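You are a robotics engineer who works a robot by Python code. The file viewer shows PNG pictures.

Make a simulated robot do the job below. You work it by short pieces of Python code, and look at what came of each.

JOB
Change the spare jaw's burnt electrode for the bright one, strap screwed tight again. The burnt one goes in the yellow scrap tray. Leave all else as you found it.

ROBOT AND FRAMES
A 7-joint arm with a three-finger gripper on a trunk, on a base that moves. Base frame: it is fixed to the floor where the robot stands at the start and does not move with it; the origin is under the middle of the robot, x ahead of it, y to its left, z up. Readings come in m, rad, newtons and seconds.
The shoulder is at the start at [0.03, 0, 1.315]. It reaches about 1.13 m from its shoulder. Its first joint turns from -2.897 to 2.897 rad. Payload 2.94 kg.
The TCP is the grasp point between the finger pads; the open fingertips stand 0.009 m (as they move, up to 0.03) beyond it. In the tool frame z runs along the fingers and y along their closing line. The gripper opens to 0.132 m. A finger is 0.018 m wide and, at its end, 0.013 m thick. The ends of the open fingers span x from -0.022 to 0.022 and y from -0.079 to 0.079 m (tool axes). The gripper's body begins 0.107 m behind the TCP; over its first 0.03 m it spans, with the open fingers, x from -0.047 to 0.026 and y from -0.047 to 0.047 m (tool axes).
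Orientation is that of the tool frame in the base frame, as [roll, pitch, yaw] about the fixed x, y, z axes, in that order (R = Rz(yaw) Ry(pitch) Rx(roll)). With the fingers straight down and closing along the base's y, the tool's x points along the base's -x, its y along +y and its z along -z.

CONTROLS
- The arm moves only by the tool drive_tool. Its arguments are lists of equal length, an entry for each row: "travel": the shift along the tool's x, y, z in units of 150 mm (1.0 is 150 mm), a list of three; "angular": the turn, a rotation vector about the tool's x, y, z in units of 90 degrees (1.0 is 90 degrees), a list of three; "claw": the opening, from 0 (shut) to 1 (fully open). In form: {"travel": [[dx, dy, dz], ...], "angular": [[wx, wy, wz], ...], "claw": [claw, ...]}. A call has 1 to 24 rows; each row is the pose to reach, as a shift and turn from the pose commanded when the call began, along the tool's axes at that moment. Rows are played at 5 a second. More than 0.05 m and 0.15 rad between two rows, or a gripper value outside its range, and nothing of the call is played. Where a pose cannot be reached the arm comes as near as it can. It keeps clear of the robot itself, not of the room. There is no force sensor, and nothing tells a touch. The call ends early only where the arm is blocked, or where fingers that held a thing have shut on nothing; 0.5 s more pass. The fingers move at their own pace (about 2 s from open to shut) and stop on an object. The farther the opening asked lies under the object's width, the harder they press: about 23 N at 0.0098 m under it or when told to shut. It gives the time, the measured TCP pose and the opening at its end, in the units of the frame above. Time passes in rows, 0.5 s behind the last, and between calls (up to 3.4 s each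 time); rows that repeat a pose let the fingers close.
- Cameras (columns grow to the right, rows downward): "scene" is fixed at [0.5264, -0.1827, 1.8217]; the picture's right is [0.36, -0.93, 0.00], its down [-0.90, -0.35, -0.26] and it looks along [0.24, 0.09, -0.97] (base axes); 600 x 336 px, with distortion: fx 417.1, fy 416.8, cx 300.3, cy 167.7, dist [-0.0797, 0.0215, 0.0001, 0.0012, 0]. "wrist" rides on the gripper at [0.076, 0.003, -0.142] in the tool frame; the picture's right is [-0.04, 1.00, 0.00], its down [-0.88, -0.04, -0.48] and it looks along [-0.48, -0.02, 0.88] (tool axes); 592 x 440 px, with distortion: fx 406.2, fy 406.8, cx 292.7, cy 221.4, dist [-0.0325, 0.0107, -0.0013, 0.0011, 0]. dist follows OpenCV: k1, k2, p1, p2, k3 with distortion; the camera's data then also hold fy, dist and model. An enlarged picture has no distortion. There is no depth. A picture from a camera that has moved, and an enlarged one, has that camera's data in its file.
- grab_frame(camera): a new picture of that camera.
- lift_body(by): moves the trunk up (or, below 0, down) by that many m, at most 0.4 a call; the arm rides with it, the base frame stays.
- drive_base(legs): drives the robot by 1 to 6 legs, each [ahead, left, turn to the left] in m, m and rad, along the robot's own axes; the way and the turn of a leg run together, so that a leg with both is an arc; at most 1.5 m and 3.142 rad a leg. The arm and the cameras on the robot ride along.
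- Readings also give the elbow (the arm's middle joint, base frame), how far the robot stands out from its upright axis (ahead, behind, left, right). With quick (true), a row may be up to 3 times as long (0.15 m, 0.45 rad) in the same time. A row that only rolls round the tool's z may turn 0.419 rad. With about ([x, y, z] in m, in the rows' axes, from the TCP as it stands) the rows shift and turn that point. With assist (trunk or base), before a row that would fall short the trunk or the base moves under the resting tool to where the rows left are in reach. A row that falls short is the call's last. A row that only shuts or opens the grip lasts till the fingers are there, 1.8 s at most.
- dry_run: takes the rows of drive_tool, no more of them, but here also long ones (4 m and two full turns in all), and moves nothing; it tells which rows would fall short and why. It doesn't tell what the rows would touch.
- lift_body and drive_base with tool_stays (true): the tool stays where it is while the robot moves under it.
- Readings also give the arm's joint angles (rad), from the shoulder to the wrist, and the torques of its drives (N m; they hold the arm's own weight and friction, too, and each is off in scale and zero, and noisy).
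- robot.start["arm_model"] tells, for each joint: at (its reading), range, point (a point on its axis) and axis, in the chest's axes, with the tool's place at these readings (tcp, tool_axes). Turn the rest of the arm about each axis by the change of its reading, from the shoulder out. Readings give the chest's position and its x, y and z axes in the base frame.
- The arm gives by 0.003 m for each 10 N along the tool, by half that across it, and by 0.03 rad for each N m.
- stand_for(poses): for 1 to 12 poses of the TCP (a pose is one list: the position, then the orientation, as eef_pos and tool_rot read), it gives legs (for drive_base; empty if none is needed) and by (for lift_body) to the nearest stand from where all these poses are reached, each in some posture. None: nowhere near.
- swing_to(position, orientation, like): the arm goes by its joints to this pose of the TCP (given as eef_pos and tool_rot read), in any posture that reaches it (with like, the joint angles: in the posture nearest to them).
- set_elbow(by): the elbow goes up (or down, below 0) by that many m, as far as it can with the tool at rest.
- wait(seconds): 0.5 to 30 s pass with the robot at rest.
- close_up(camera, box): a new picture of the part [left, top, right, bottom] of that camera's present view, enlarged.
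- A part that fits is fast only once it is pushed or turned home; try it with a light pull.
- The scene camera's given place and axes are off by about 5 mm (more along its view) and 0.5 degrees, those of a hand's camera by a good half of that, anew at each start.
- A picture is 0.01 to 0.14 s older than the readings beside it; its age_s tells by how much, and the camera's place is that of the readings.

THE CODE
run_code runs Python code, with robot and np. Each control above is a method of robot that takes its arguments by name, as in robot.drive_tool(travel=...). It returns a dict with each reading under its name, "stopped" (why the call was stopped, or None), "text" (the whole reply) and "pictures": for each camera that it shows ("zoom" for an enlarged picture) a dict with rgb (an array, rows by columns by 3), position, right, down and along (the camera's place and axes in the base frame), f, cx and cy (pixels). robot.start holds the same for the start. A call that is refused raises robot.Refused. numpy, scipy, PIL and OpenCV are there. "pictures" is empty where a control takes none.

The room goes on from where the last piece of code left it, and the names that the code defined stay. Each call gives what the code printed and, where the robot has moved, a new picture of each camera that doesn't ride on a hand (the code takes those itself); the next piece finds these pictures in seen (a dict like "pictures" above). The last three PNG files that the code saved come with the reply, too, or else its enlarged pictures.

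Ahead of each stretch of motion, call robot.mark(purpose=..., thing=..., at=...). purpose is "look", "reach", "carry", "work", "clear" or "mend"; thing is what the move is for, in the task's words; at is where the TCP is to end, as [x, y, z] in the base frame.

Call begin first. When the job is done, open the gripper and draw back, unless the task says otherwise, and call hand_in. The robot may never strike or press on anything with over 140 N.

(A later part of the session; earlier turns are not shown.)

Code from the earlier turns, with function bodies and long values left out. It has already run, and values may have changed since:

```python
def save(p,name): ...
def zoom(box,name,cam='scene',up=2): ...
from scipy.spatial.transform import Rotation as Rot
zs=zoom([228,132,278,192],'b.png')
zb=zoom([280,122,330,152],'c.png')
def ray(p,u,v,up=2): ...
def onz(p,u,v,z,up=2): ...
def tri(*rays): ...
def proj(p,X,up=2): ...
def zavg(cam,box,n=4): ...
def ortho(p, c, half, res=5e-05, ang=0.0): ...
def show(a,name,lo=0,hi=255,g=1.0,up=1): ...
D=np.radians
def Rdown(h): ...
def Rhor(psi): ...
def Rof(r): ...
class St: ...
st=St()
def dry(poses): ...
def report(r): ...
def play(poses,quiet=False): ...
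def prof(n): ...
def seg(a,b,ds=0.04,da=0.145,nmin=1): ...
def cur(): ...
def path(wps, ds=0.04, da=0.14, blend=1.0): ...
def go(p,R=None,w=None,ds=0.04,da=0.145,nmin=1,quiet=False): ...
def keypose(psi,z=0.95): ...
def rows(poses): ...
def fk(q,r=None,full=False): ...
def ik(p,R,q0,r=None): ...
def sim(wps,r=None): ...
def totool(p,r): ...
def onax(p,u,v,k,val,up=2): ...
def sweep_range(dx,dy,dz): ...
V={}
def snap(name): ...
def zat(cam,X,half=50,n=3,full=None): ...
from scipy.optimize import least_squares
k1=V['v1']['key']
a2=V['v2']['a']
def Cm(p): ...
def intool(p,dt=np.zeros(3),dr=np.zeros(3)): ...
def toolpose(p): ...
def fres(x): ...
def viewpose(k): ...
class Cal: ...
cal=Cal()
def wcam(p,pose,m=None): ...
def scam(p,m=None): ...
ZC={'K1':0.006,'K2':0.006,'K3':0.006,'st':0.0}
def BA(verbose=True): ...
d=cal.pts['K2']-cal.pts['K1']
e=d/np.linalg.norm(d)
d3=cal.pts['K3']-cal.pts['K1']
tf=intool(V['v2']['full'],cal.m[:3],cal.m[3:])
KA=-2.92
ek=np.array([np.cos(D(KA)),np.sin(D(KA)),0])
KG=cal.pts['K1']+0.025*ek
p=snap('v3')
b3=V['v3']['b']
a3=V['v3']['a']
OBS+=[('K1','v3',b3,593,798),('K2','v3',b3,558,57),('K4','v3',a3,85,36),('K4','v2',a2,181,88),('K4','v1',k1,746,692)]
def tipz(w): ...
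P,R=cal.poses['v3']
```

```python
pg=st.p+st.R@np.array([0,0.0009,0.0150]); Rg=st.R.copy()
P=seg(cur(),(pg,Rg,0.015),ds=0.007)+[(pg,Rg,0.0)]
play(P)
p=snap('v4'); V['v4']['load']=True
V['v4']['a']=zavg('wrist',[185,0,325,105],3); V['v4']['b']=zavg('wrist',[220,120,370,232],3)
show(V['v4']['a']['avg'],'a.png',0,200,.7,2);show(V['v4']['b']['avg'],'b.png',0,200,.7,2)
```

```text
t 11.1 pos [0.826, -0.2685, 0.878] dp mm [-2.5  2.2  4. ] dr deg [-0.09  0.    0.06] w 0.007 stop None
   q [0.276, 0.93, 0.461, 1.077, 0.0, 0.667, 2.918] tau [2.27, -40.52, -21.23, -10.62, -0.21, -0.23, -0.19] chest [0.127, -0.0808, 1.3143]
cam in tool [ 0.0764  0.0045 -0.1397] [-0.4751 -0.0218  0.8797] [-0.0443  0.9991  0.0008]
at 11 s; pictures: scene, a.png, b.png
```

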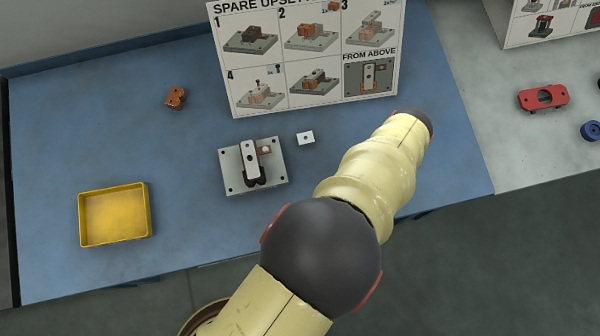

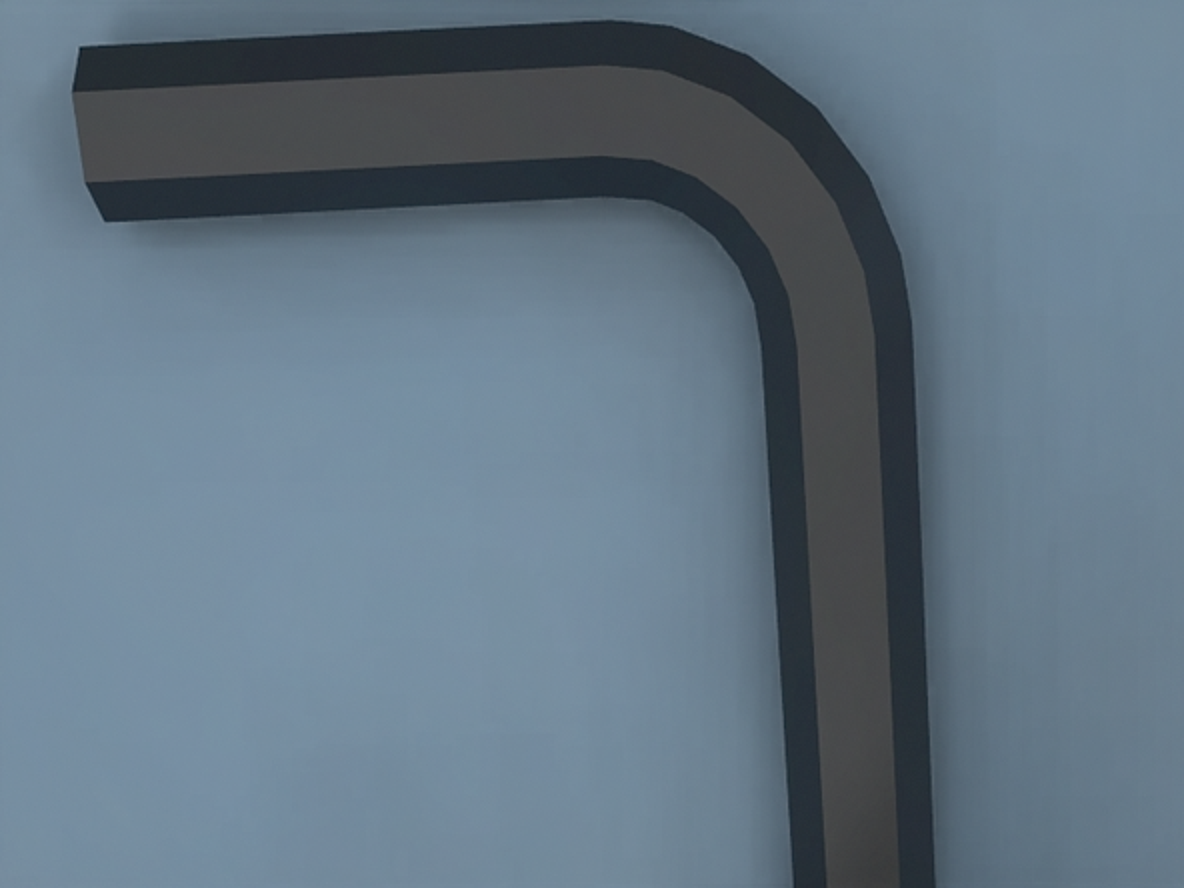

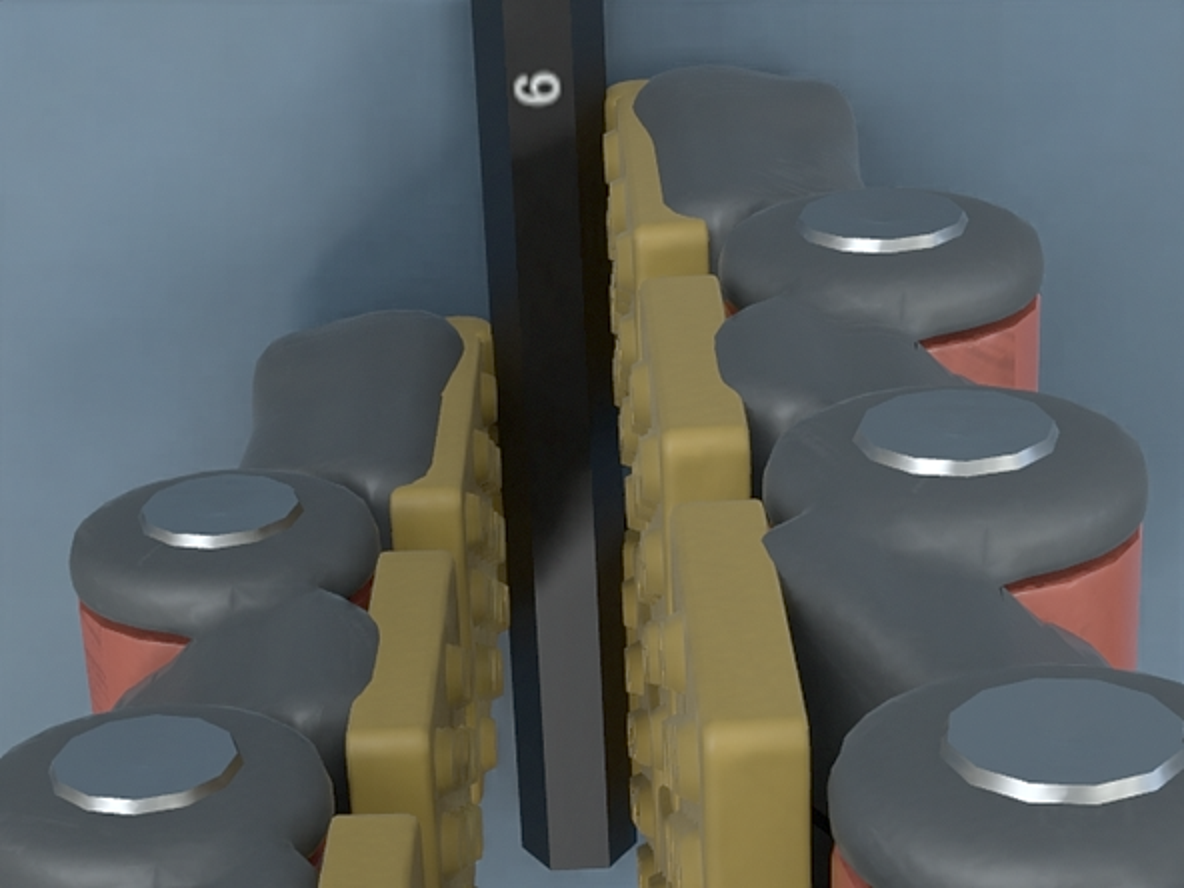

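```python
LK,SK=0.0917,0.0321; RC=0.003/np.cos(D(30))
KM=dict(K1=[0,0,-.003],K2=[0.04715,0,-.003],c0=[LK+RC,-SK,0],c1=[LK+RC/2,-SK,-.003],c2=[LK-RC/2,-SK,-.003],c3=[LK-RC,-SK,0],e0=[0,-RC,0],e1=[0,RC,0])
def T(p): return intool(p,cal.m[:3],cal.m[3:])
def pnp(obs,x0):
    def res(x):
        R=Rot.from_rotvec(x[3:]).as_matrix()
        return np.concatenate([proj(p,x[:3]+R@np.array(X))-[u,v] for X,p,u,v in obs])
    s=least_squares(res,x0,x_scale=1e-3);print('t',s.x[:3],'rot',np.degrees(s.x[3:]),'res',s.fun.round(1));return s.x
a4=T(V['v4']['a']);b4=T(V['v4']['b'])
xk=pnp([(KM['K1'],b4,581,868),(KM['K2'],b4,537,88),(KM['e0'],b4,522,845),(KM['e1'],b4,636,842),(KM['c0'],a4,79,46),(KM['c1'],a4,72,92),(KM['c2'],a4,85,182),(KM['c3'],a4,105,222)],[-.024,0,.025,0,0,0])
print('tip z',tipz(0.007),'key tip',xk[:3]+Rot.from_rotvec(xk[3:]).apply([LK,-SK,0]))
for h in(0.92,0.925,0.93):print(onz(scam(zs),562,280,h))
qa,e=ik(st.p+[0,0,0.06],st.R,st.last['joint angles']);print(qa,e)
qb,e=ik(*keypose(5,1.0)[:2],[0,0.4,1.5,1.2,0,-1.6,1.57]);print(qb,e)
for t in np.linspace(0,1,11):
    P,R=fk(qa+(qb-qa)*t);print(P,R[:,2],P+R@[0.068,-0.032,0.026])
```

```text
t [-0.0239 -0.      0.0266] rot [ 0.8895 -0.131  -0.2488] res [-0.6 -0.1 -0.4  0.7  0.2  1.4  0.7 -1.6  0.1  0.7  0.   0.1  0.3 -0.8 -0.2 -0.4]
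tip z 0.028126981996377927 key tip [ 0.0677 -0.0325  0.0263]
[0.7344 0.0215 0.92  ]
[0.7333 0.0203 0.925 ]
[0.7322 0.0192 0.93  ]
[0.2785 0.8558 0.4422 1.1093 0.0032 0.7322 2.9134] 1.0726657102699483e-05
[-0.0172  0.3384  1.5577  1.3019 -0.0685 -1.6299  1.568 ] 1.1553609813635116e-05
[ 0.8285 -0.2707  0.934 ] [ 0.  0. -1.] [ 0.898  -0.2422  0.908 ]
[ 0.8451 -0.2547  0.9088] [ 0.1507 -0.0421 -0.9877] [ 0.9122 -0.2157  0.8911]
[ 0.8576 -0.2361  0.8917] [ 0.3007 -0.0713 -0.9511] [ 0.9194 -0.1873  0.8802]
[ 0.865  -0.2151  0.8824] [ 0.4456 -0.0869 -0.8911] [ 0.9195 -0.1576  0.8749]
[ 0.8663 -0.1919  0.8808] [ 0.581  -0.0889 -0.8091] [ 0.9124 -0.1274  0.8746]
[ 0.8607 -0.1672  0.8864] [ 0.7027 -0.078  -0.7073] [ 0.8982 -0.0975  0.8792]
[ 0.8474 -0.1417  0.8987] [ 0.8069 -0.0561 -0.588 ] [ 0.8771 -0.0687  0.8883]
[ 0.8259 -0.1162  0.917 ] [ 0.8905 -0.0255 -0.4543] [ 0.8495 -0.0418  0.9019]
[ 0.7958 -0.0917  0.9406] [ 0.9509  0.0109 -0.3093] [ 0.8155 -0.0175  0.9197]
[ 0.7571 -0.0693  0.9686] [ 0.9865  0.0496 -0.1566] [0.7756 0.0033 0.9418]
[ 0.7099 -0.0501  1.    ] [ 0.9962  0.0872 -0.    ] [0.7299 0.0199 0.968 ]
at 11 s; pictures: none, as the robot has not moved
```

```python
KEY_HOME=(st.p.copy(),st.R.copy())
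def transit(pa,Ra,qa,pb,Rb,qb,n=10,bump=0.02):
    # from hand-down (a) to hand-level (b), passing the straight wrist inside the arm's plane
    ch=np.array(st.last['chest position'])[:2]+[0.026,0.002];out=[]
    ea=pa-fk(qa)[0];eb=pb-fk(qb)[0]
    for t in np.linspace(0,1,n+1):
        q=qa+(qb-qa)*t; q[4]=qb[4]*max(0,(t-0.55)/0.45)**1.5
        P,R=fk(q);L=pa+(pb-pa)*t; u=np.array([np.cos(q[0]),-np.sin(q[0]),0])
        P=P+u*((L-P)@u);P[2]=L[2]+bump*np.sin(np.pi*t)
        out.append((P,R,0.0))
    out[0]=(pa,Ra,0.0);out[-1]=(pb,Rb,0.0);return out
KT=np.array([0.0677,-0.0325,0.0263])
Rb=Rhor(5);pb=np.array([0.7333,0.0203,0.955])-Rb@KT
pa=st.p+[0,0,0.06];qb,e=ik(pb,Rb,qb)
W=transit(pa,st.R,qa,pb,Rb,qb); P=path(W,ds=0.03,da=0.135);print(len(P))
sim(W); r=dry(P)
if not r['would fall short']:
    robot.mark(purpose='carry',thing='hex key to the strap screw',at=(pb-[0,0,0.034]).tolist())
    play(P)
    p=snap('v5'); show(p['rgb'],'c.png',up=2)
    V['v5']['a']=zavg('wrist',[185,0,325,105],3);show(V['v5']['a']['avg'],'a.png',0,200,.7,2)
```

```text
21
[ 0.828 -0.271  0.934] [0.28 0.86 0.44 1.11 0.   0.73 2.91] 0.0 elbow [ 0.53 -0.19  1.48]
[ 0.817 -0.247  0.946] [0.25 0.69 0.54 1.28 0.   0.47 2.78] 0.0 elbow [ 0.51 -0.17  1.52]
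[ 0.806 -0.223  0.956] [0.22 0.56 0.64 1.42 0.   0.21 2.64] 0.0 elbow [ 0.49 -0.15  1.55]
[ 0.794 -0.201  0.966] [ 0.19  0.44  0.75  1.51 -0.   -0.03  2.51] 0.0 elbow [ 0.47 -0.14  1.56]
[ 0.783 -0.179  0.974] [ 0.16  0.35  0.85  1.59 -0.   -0.28  2.38] 0.0 elbow [ 0.45 -0.13  1.57]
[ 0.771 -0.159  0.981] [ 0.13  0.31  0.94  1.65 -0.   -0.54  2.24] 0.0 elbow [ 0.44 -0.12  1.56]
[ 0.759 -0.138  0.985] [ 0.1   0.29  1.03  1.68 -0.   -0.8   2.11] 0.0 elbow [ 0.44 -0.11  1.55]
[ 0.748 -0.117  0.988] [ 0.07  0.31  1.12  1.67 -0.01 -1.05  1.97] 0.0 elbow [ 0.45 -0.1   1.52]
[ 0.736 -0.095  0.989] [ 0.04  0.35  1.21  1.62 -0.03 -1.29  1.83] 0.0 elbow [ 0.45 -0.09  1.49]
[ 0.725 -0.072  0.988] [ 0.01  0.43  1.29  1.53 -0.04 -1.52  1.7 ] 0.0 elbow [ 0.46 -0.08  1.45]
[ 0.713 -0.049  0.987] [-0.02  0.52  1.35  1.41 -0.07 -1.72  1.56] 0.0 elbow [ 0.47 -0.07  1.4 ]
every row is in reach
Traceback (most recent call last):
  File "code19", line 18, in <module>
    if not r['would fall short']:
           ~^^^^^^^^^^^^^^^^^^^^
KeyError: 'would fall short'
at 11 s; pictures: scene
```

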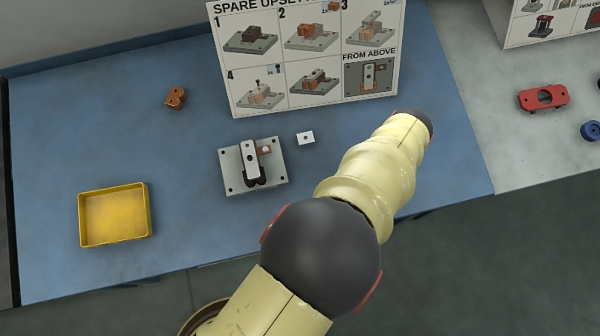

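```python
robot.mark(purpose='carry',thing='hex key to the strap screw',at=(pb-[0,0,0.034]).tolist())
play(P)
p=snap('v5'); show(p['rgb'],'c.png',up=2)
V['v5']['a']=zavg('wrist',[185,0,325,105],3);show(V['v5']['a']['avg'],'a.png',0,200,.7,2)
s5=zavg('scene',[200,120,300,176],3);show(s5['avg'],'b.png',0,220,.6,2)
```

```text
t 18.0 pos [0.7109, -0.0478, 0.9892] dp mm [-2.1  1.6  1.7] dr deg [-0.11 -0.11 -0.12] w 0.007 stop None
   q [-0.024, 0.291, 1.682, 1.176, -0.059, -1.585, 1.567] tau [-0.24, -24.04, -14.96, -5.1, 0.05, -2.5, -0.22] chest [0.1233, -0.0797, 1.314]
cam in tool [ 0.0748  0.0016 -0.1398] [-0.4734 -0.0199  0.8806] [-0.0415  0.9991  0.0003]
at 18 s; pictures: scene, c.png, a.png, b.png
```

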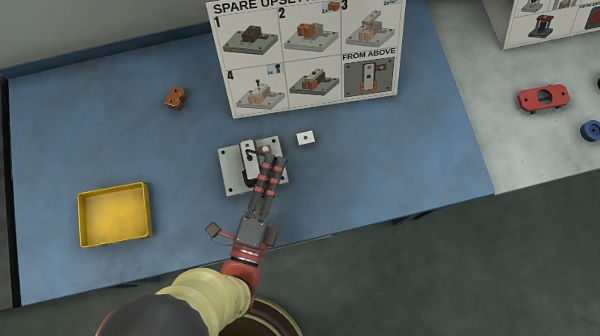

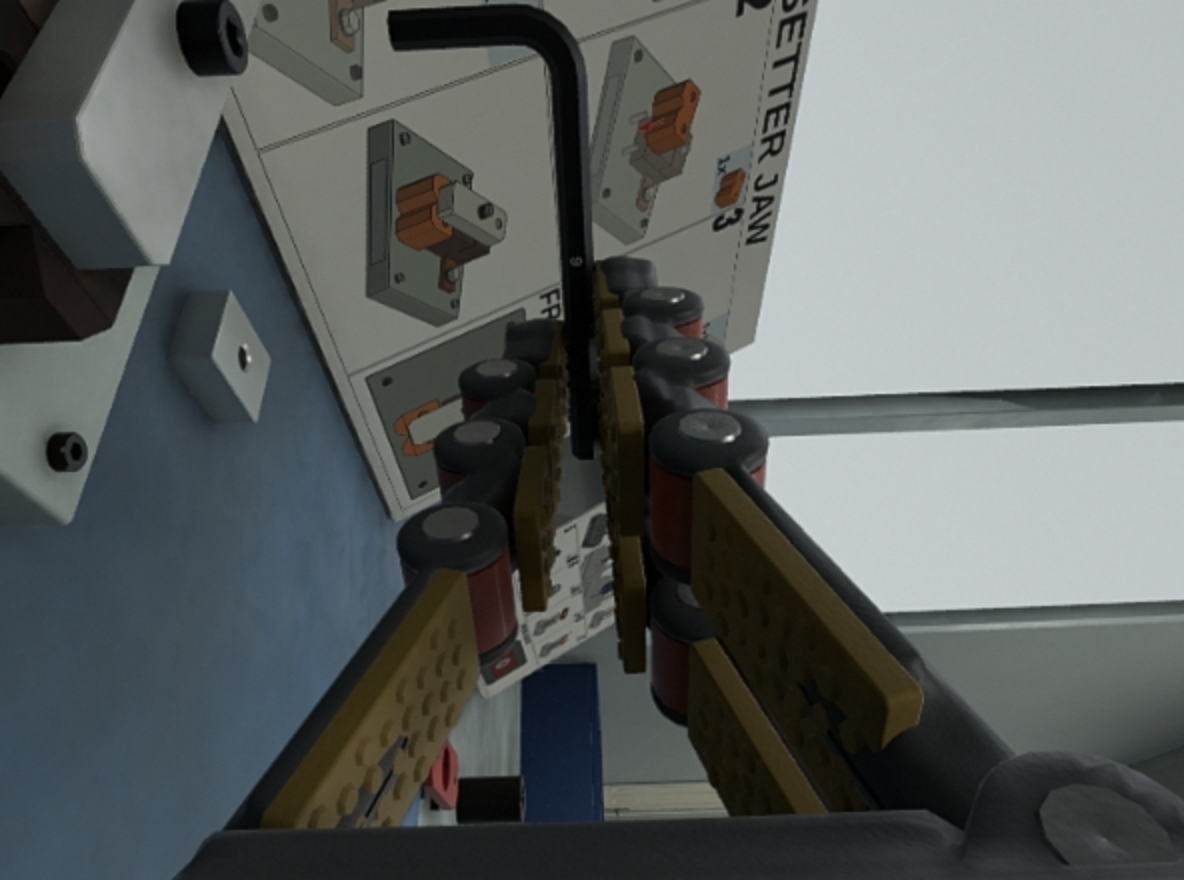

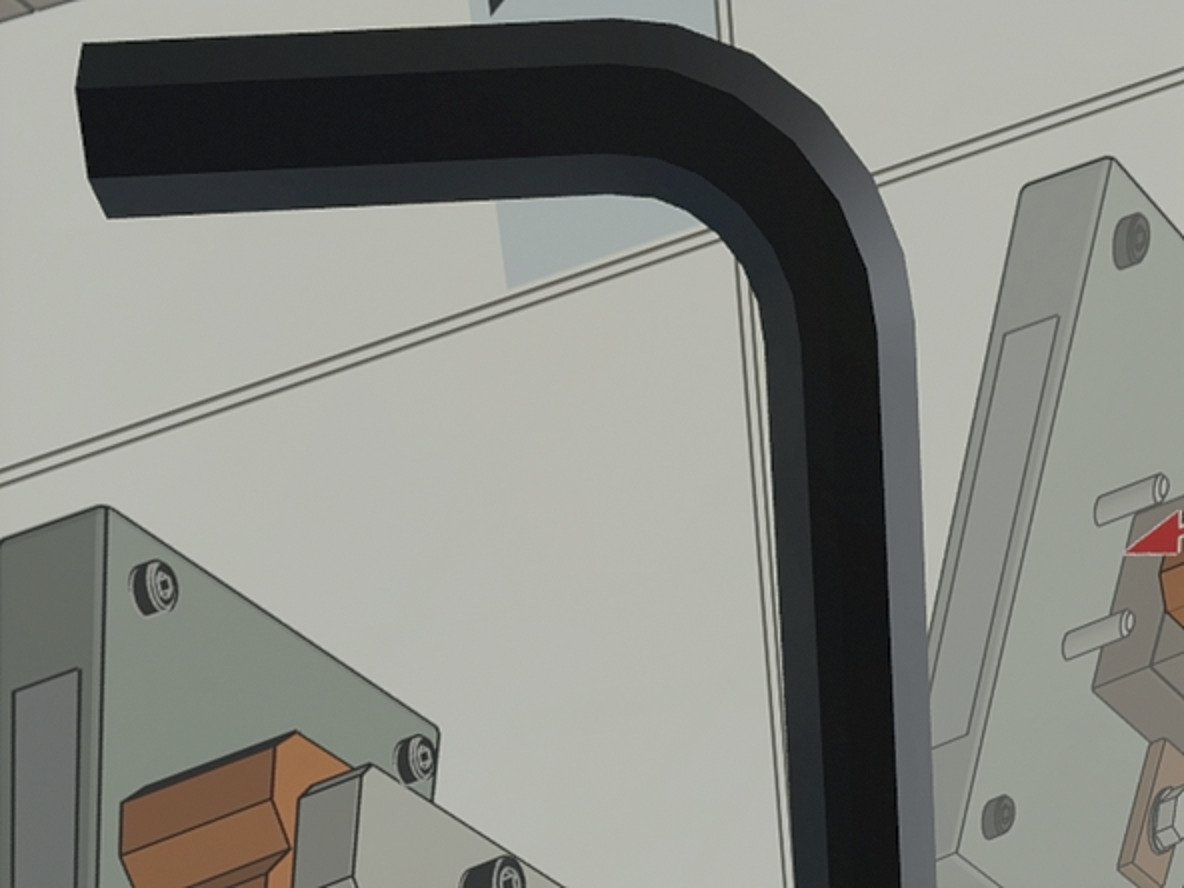

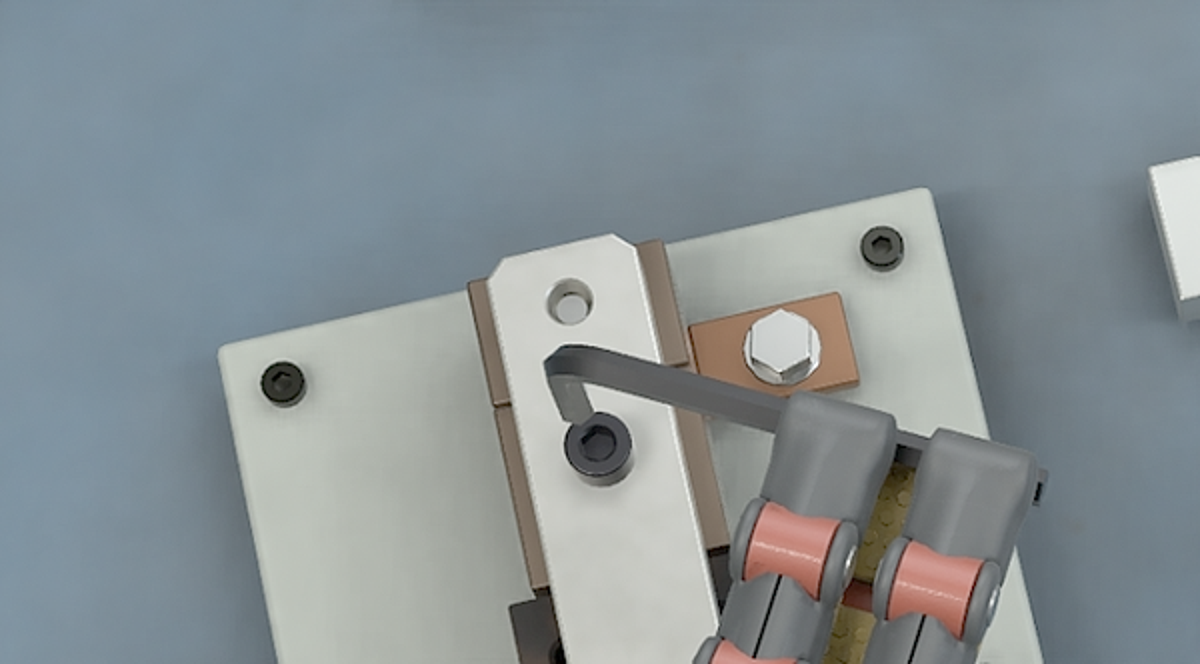

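```python
V['v5']['h']=zavg('wrist',[70,0,150,60],4);show(V['v5']['h']['avg'],'a.png',0,120,.6,2)
V['v5']['k']=zavg('wrist',[10,125,175,248],3);show(V['v5']['k']['avg'],'b.png',0,220,.7,2)
V['v5']['s']=zavg('scene',[235,138,285,166],6);show(V['v5']['s']['avg'],'c.png',0,220,.6,2)
V['v5']['j']=zavg('wrist',[0,0,240,180],3)
```

```text
at 18 s; pictures: a.png, b.png, c.png
```

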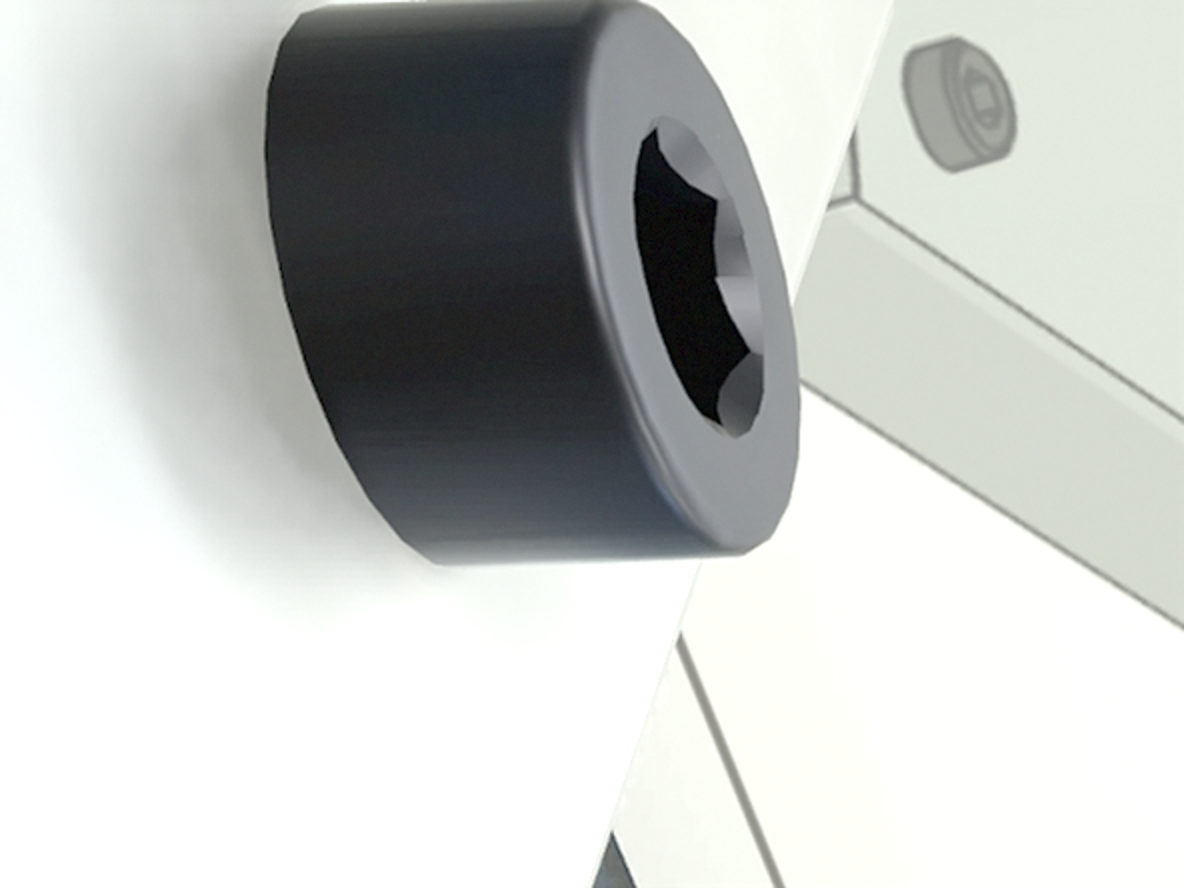

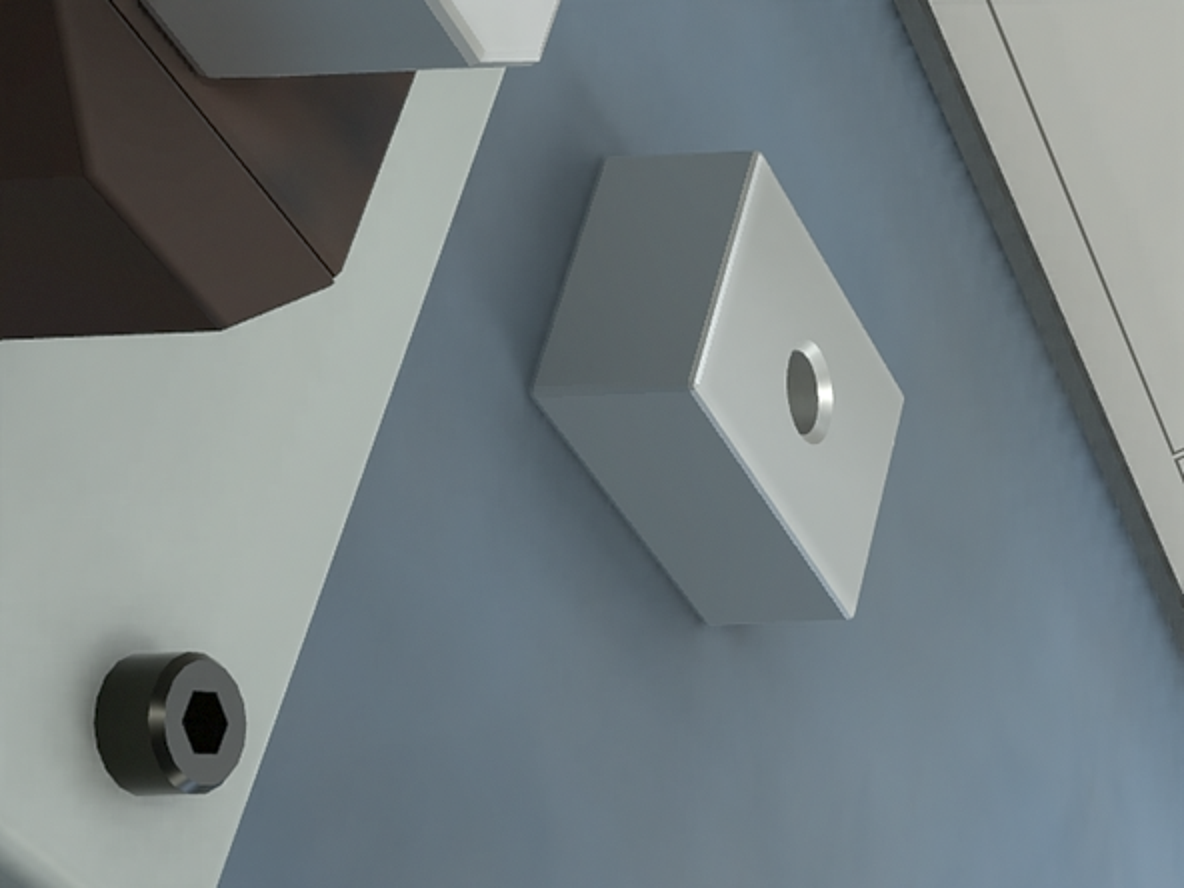

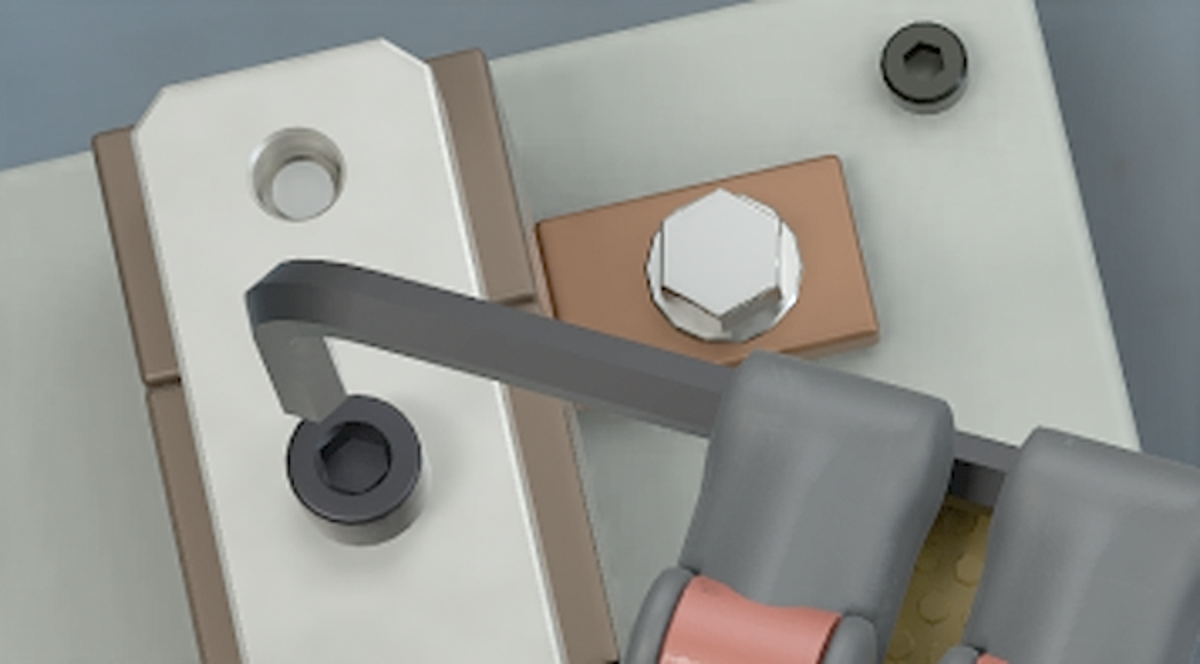

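```python
h5=V['v5']['h'];k5=V['v5']['k'];s5=V['v5']['s'];a5=V['v5']['a']
OBS+=[('S','v5',h5,699,276),('S','s',s5,354,458),('FR','v5',k5,205,722),('BH','v5',k5,810,392),('BH','s',zb,610,347),
('B1','v5',k5,693,387),('B1','s',zb,470,510),('B2','v5',k5,758,152),('B2','s',zb,410,265),('B3','v5',k5,904,398),('B3','s',zb,751,187),('B4','v5',k5,852,618),('B4','s',zb,815,430)]
BA()
pv=cal.poses['v5'];cs=[]
for uw,us in[((76,88),(287,412)),((89,178),(320,423)),((108,218),(345,400))]:
    X,e=tri(ray(wcam(a5,pv),*uw),ray(scam(s5),*us));cs.append(X);print(X,e,pv[1].T@(X-pv[0]))
S=cal.pts['S'];print('S in tool',pv[1].T@(S-pv[0]),'tool rot err',np.degrees(Rot.from_matrix(pv[1]@st.R.T).as_rotvec()),pv[0]-st.p)
ang=D(5)
o1=ortho(wcam(h5,pv),S-[0,0,0.0003],0.008,0.00003,ang);o2=ortho(scam(s5),S-[0,0,0.0003],0.008,0.00003,ang)
im=np.hstack([o1,o2]);show(im,'a.png',0,70,.8)
for uv in[(657,125),(718,201),(751,352),(722,426)]:
    d=onz(wcam(h5,pv),*uv,S[2]-0.0003)-S;print(np.degrees(np.arctan2(d[1],d[0])),np.linalg.norm(d[:2]))
```

```text
mount [-5.5006  0.4705 -0.6004 -2.6441 -1.2519  1.2287] scene [ 1.9864  0.042   7.1806  2.746   0.8643 -5.4609] zt 0.8478472134064361 0.0007165030577427111 tips [0.0086 0.0294]
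v0 [ 0.3864 -0.3655  1.1016] [-0.1 -0.1 -0.1 -0.2  0.4 -0.2] cam-est [ 1.1  1.  -0.2]
v1 [ 0.5069 -0.446   1.1006] [ 0.   0.2  0.1  0.3 -0.   0.1] cam-est [-0.  -0.1 -0.7]
v2 [ 0.8249 -0.2707  0.9516] [-0.1 -0.3  0.4  0.2  0.3  0.2] cam-est [ 0.5  1.1 -0.3]
v3 [ 0.8272 -0.2691  0.8906] [ 0.4  0.8  0.2  0.1  0.  -0.6] cam-est [-1.  -0.6 -0.3]
v5 [ 0.7121 -0.0491  0.9876] [-0.3 -0.6 -0.6 -0.3  0.1  0.1] cam-est [1.2 0.7 0.3]
B1 [ 0.8189 -0.0659  0.8642]
B2 [ 0.8433 -0.0494  0.864 ]
B3 [ 0.8652 -0.0817  0.8643]
B4 [ 0.8411 -0.0982  0.8641]
BH [ 0.842  -0.0737  0.8646]
FR [ 0.7264 -0.0592  0.8746]
K1 [ 0.8034 -0.2689  0.8538]
K2 [ 0.8506 -0.2713  0.8539]
K3 [ 0.8967 -0.2415  0.8538]
K4 [ 0.8949 -0.2413  0.8539]
S [0.7337 0.0213 0.9248]
st [ 0.7943 -0.2772  0.8478]
rms 0.23979678718661207 []
[0.7287 0.022  0.9552] [np.float64(9.608827098362704e-05), np.float64(9.608827098362584e-05)] [ 0.0695 -0.0323  0.0226]
[0.7288 0.0186 0.9553] [np.float64(1.1015483146071318e-05), np.float64(1.1015483146067433e-05)] [ 0.0661 -0.0322  0.0224]
[0.7317 0.0172 0.9553] [np.float64(8.518919019709818e-05), np.float64(8.518919019712477e-05)] [ 0.0645 -0.0322  0.0252]
S in tool [ 0.0684 -0.0626  0.0275] tool rot err [-0.1381 -0.0628 -0.0273] [-0.0009  0.0003  0.0001]
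91.00143298470239 0.0035009890410390844
32.693648281203025 0.003632232413983884
-25.861711349303775 0.003697000177836244
-84.2879468756652 0.0035232055651311764
at 18 s; pictures: a.png
```

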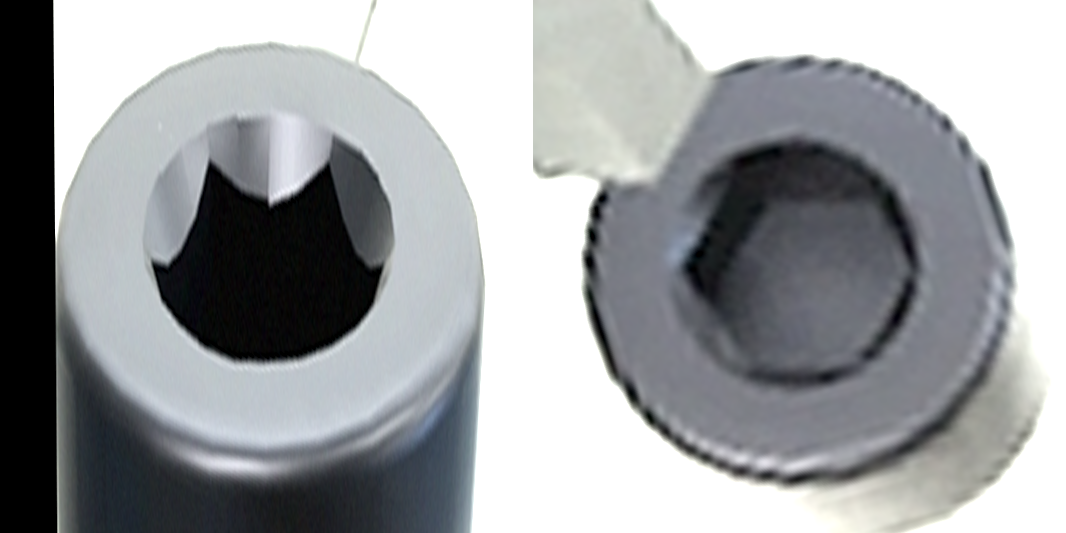

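```python
A=onz(scam(s5),330,262,0.9893);B=onz(scam(s5),728,368,0.9893);d=A-B;print('key heading',np.degrees(np.arctan2(d[1],d[0]))-90)
KT=np.array([0.0678,-0.0322,0.0254])
off=pv[0]+pv[1]@KT-(st.p+st.R@KT); print(off)
def kp(psi,dz,d=(0,0,0)):
    R=Rhor(psi); return (S+[0,0,dz]-off+np.array(d)-R@KT,R,0.0)
play(seg(cur(),kp(3.4,0.0025),ds=0.008))
def lookkey(n):
    snap(n)
    V[n]['a']=zavg('wrist',[160,0,240,60],4);show(V[n]['a']['avg'],'a.png',0,120,.6,2)
    V[n]['s']=zavg('scene',[235,138,285,166],6);show(V[n]['s']['avg'][140:300,100:260],'b.png',0,140,.6,6)
lookkey('v6')
```

```text
key heading 5.359994472566697
[-0.0008  0.0002 -0.    ]
t 19.5 pos [0.7119, -0.0463, 0.9623] dp mm [-1.3  1.8  2.7] dr deg [-0.01  0.13 -0.07] w 0.007 stop None
   q [-0.058, 0.501, 1.503, 1.244, 0.002, -1.677, 1.573] tau [0.43, -26.31, -13.78, -3.48, -0.15, -2.35, -0.16] chest [0.1236, -0.0793, 1.3136]
cam in tool [ 0.0762  0.0023 -0.143 ] [-0.4772 -0.022   0.8786] [-0.0435  0.9991  0.0013]
at 19 s; pictures: scene, a.png, b.png
```

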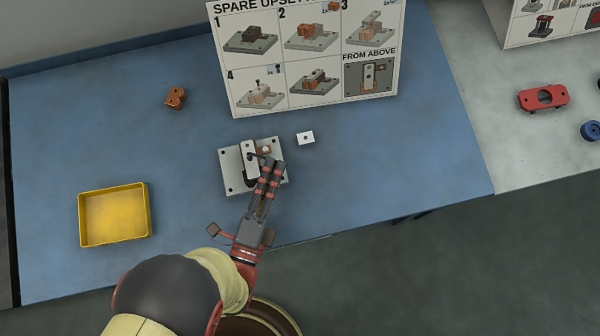

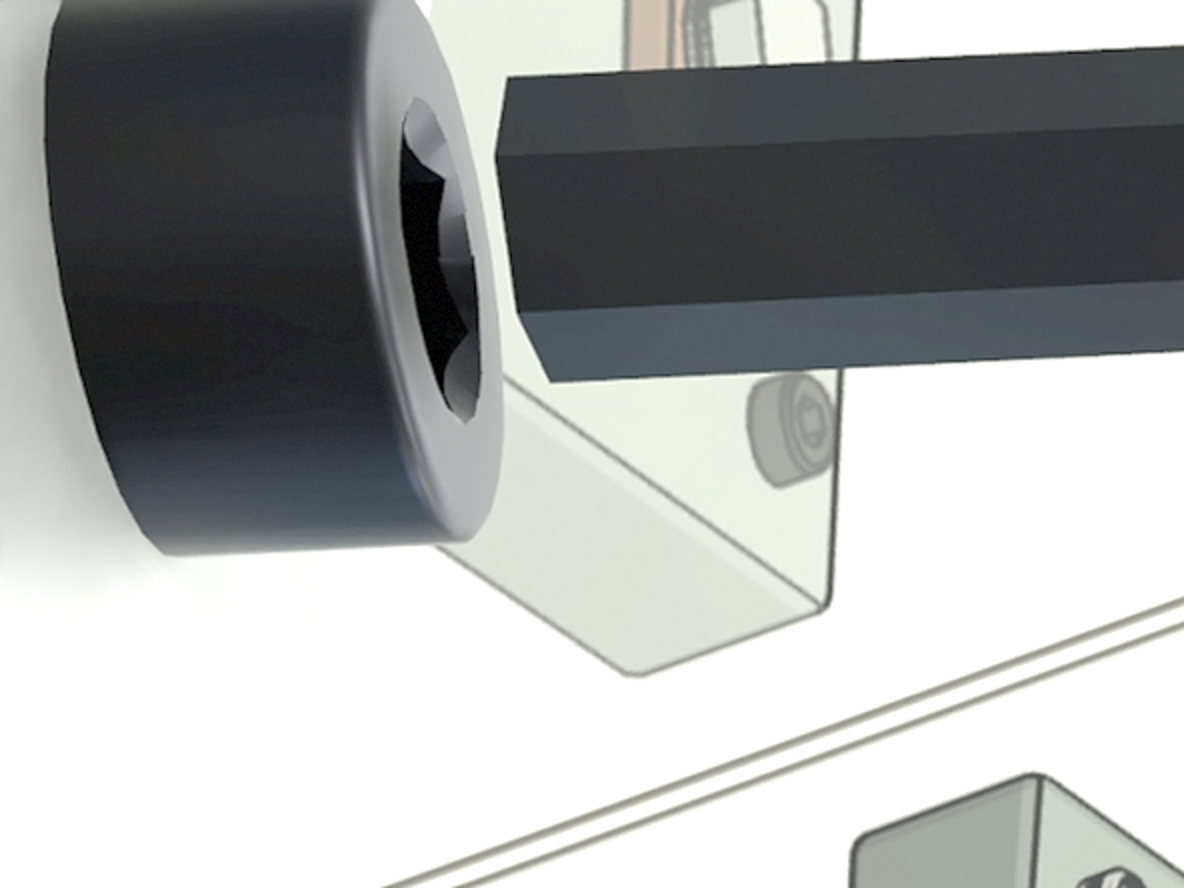

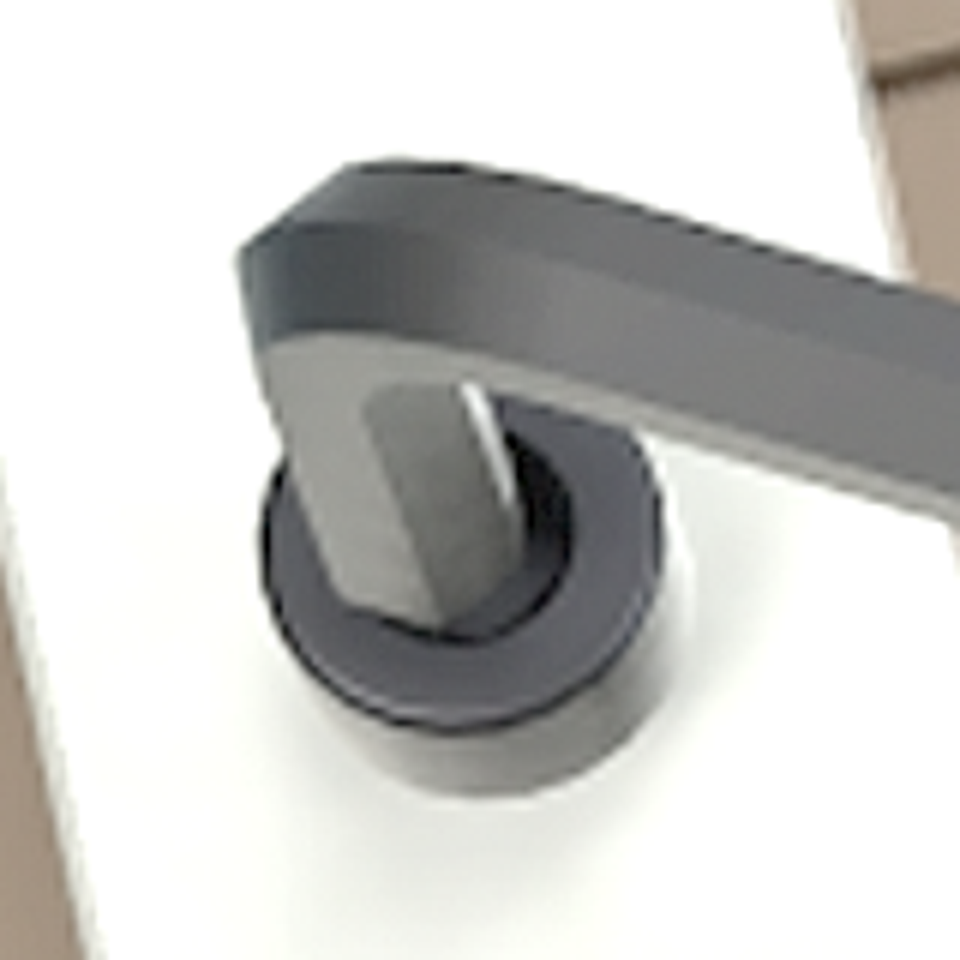

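```python
def keyoff(n,wc,scn,wS,sS=(463,535)):
    pv=viewpose(n);a=wcam(V[n]['a'],pv);s=scam(V[n]['s']);R=pv[1]
    def tr(uw,us):
        X,e=tri(ray(a,*uw),ray(s,us[0]+600,us[1]+840,6));o,d=ray(a,*uw);return o+d*((X-o)@d),e[0]
    Sx,e=tr(wS,sS);print('gap',e);cs=[]
    for uw,us,m in zip(wc,scn,[(RC/2,0,-.003),(-RC/2,0,-.003),(-RC,0,0)]):
        X,e=tr(uw,us);c=R.T@(X-Sx)-m;cs.append(c);print((c*1e3).round(2),e)
    print('tip in tool',R.T@(Sx-pv[0])+np.mean(cs,0))
    return np.mean(cs,0)
c=keyoff('v6',[(496,157),(519,313),(551,383)],[(338,598),(447,632),(524,556)],(441,260))
```

```text
gap 0.0003984232822103468
[ 0.54  2.61 -0.83] 0.0002701458475550735
[ 0.54  2.62 -0.81] 0.0003684767256938299
[ 0.55  2.51 -0.71] 0.0002476771374532827
tip in tool [ 0.0678 -0.0321  0.0247]
at 19 s; pictures: none, as the robot has not moved
```

```python
go(st.p+st.R@np.array([-c[0],-0.002,-c[2]]),nmin=2); lookkey('v7')
```

```text
t 20.2 pos [0.7116, -0.0465, 0.9599] dp mm [-2.4  2.1  2.3] dr deg [-0.01  0.13 -0.07] w 0.007 stop None
   q [-0.054, 0.506, 1.503, 1.237, -0.002, -1.674, 1.571] tau [0.83, -25.43, -13.83, -3.82, -0.24, -2.48, -0.14] chest [0.1236, -0.0795, 1.3135]
cam in tool [ 0.0745  0.0037 -0.1408] [-0.4758 -0.0206  0.8794] [-0.0425  0.9991  0.0003]
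at 20 s; pictures: scene, a.png, b.png
```

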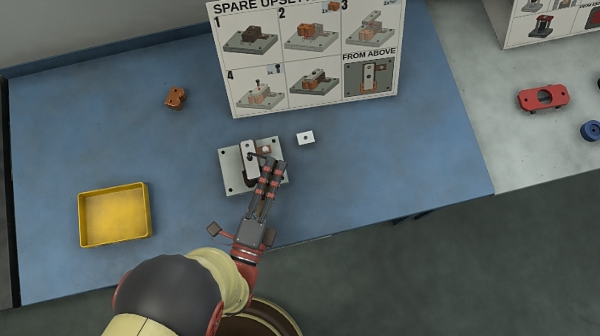

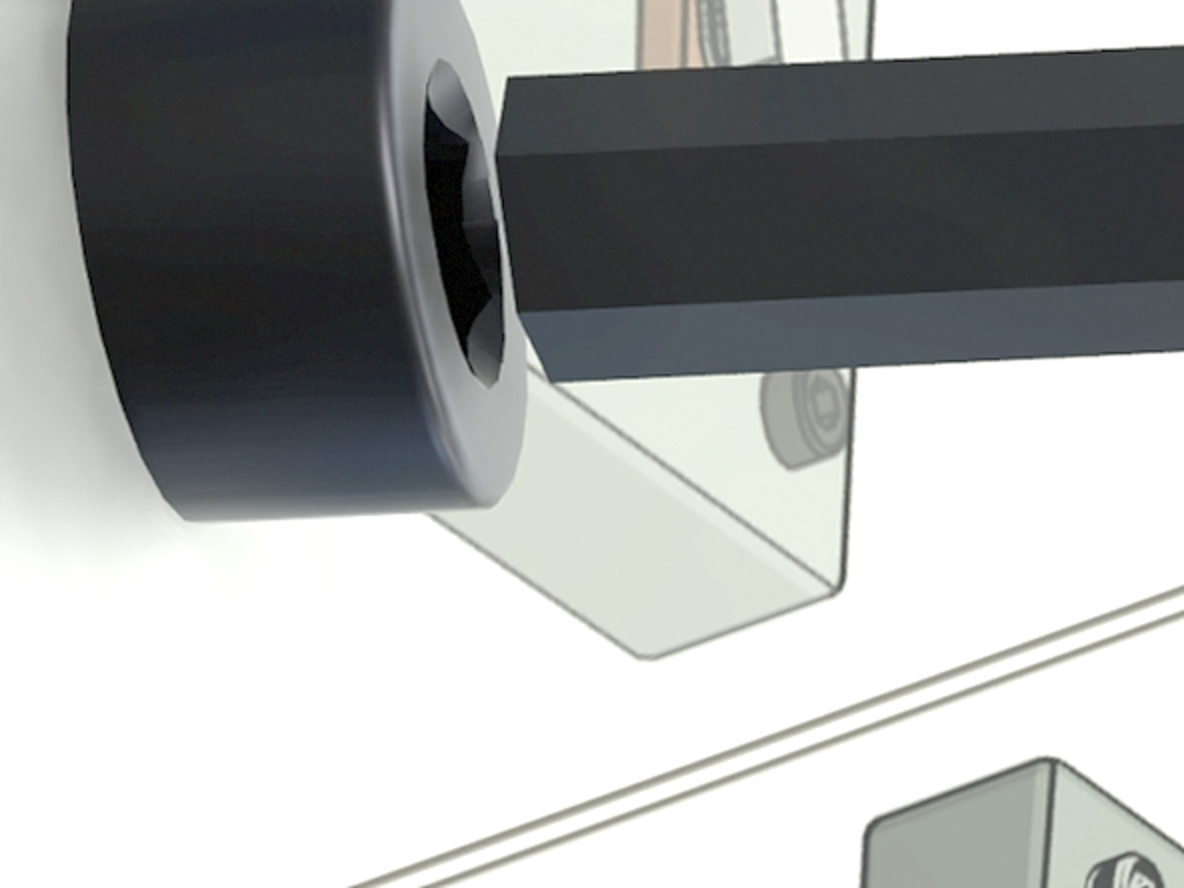

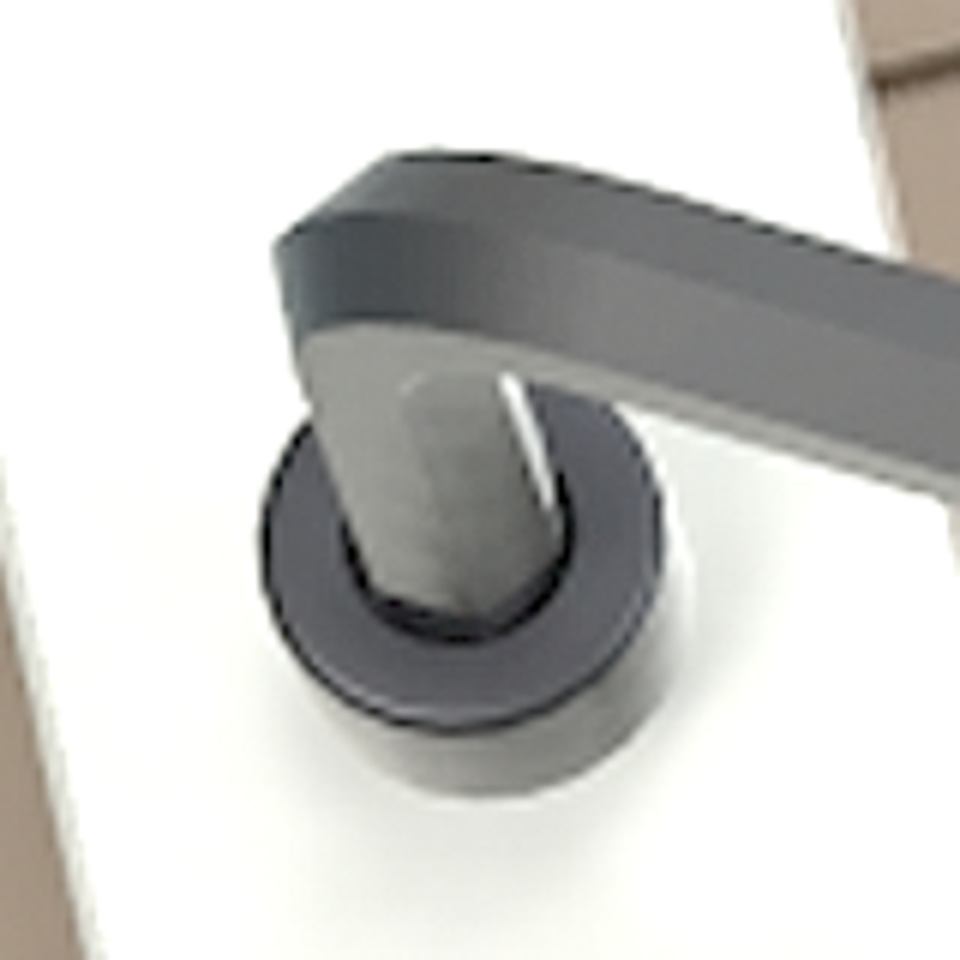

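```python
c=keyoff('v7',[(496,157),(519,313),(551,383)],[(375,589),(484,622),(562,547)],(465,222))
robot.mark(purpose='work',thing='hex key into the strap screw',at=(st.p-[0,0,0.007]).tolist())
p0=st.p+st.R@np.array([-c[0],0,-c[2]])
play([(p0-[0,0,d],st.R,0.0) for d in(0.0008,0.0016,0.0024,0.0034,0.0048,0.006,0.0068)]); lookkey('v8')
```

```text
gap 0.0003317808561226012
[-0.3   1.67  0.03] 0.0001903922703786859
[-0.31  1.67  0.07] 0.0002835198014993743
[-0.3   1.56  0.16] 0.0001851181384036002
tip in tool [ 0.0678 -0.0321  0.025 ]
t 22.0 pos [0.7104, -0.0479, 0.953] dp mm [-3.5  0.4  2.2] dr deg [ 0.29  0.03 -0.01] w 0.007 stop None
   q [-0.052, 0.534, 1.503, 1.213, -0.005, -1.682, 1.574] tau [1.45, -23.94, -12.17, -3.13, 0.05, -1.64, -0.39] chest [0.1232, -0.0792, 1.3136]
cam in tool [ 0.0767  0.0038 -0.139 ] [-0.4757 -0.0198  0.8795] [-0.0427  0.999  -0.0006]
at 22 s; pictures: scene, a.png, b.png
```

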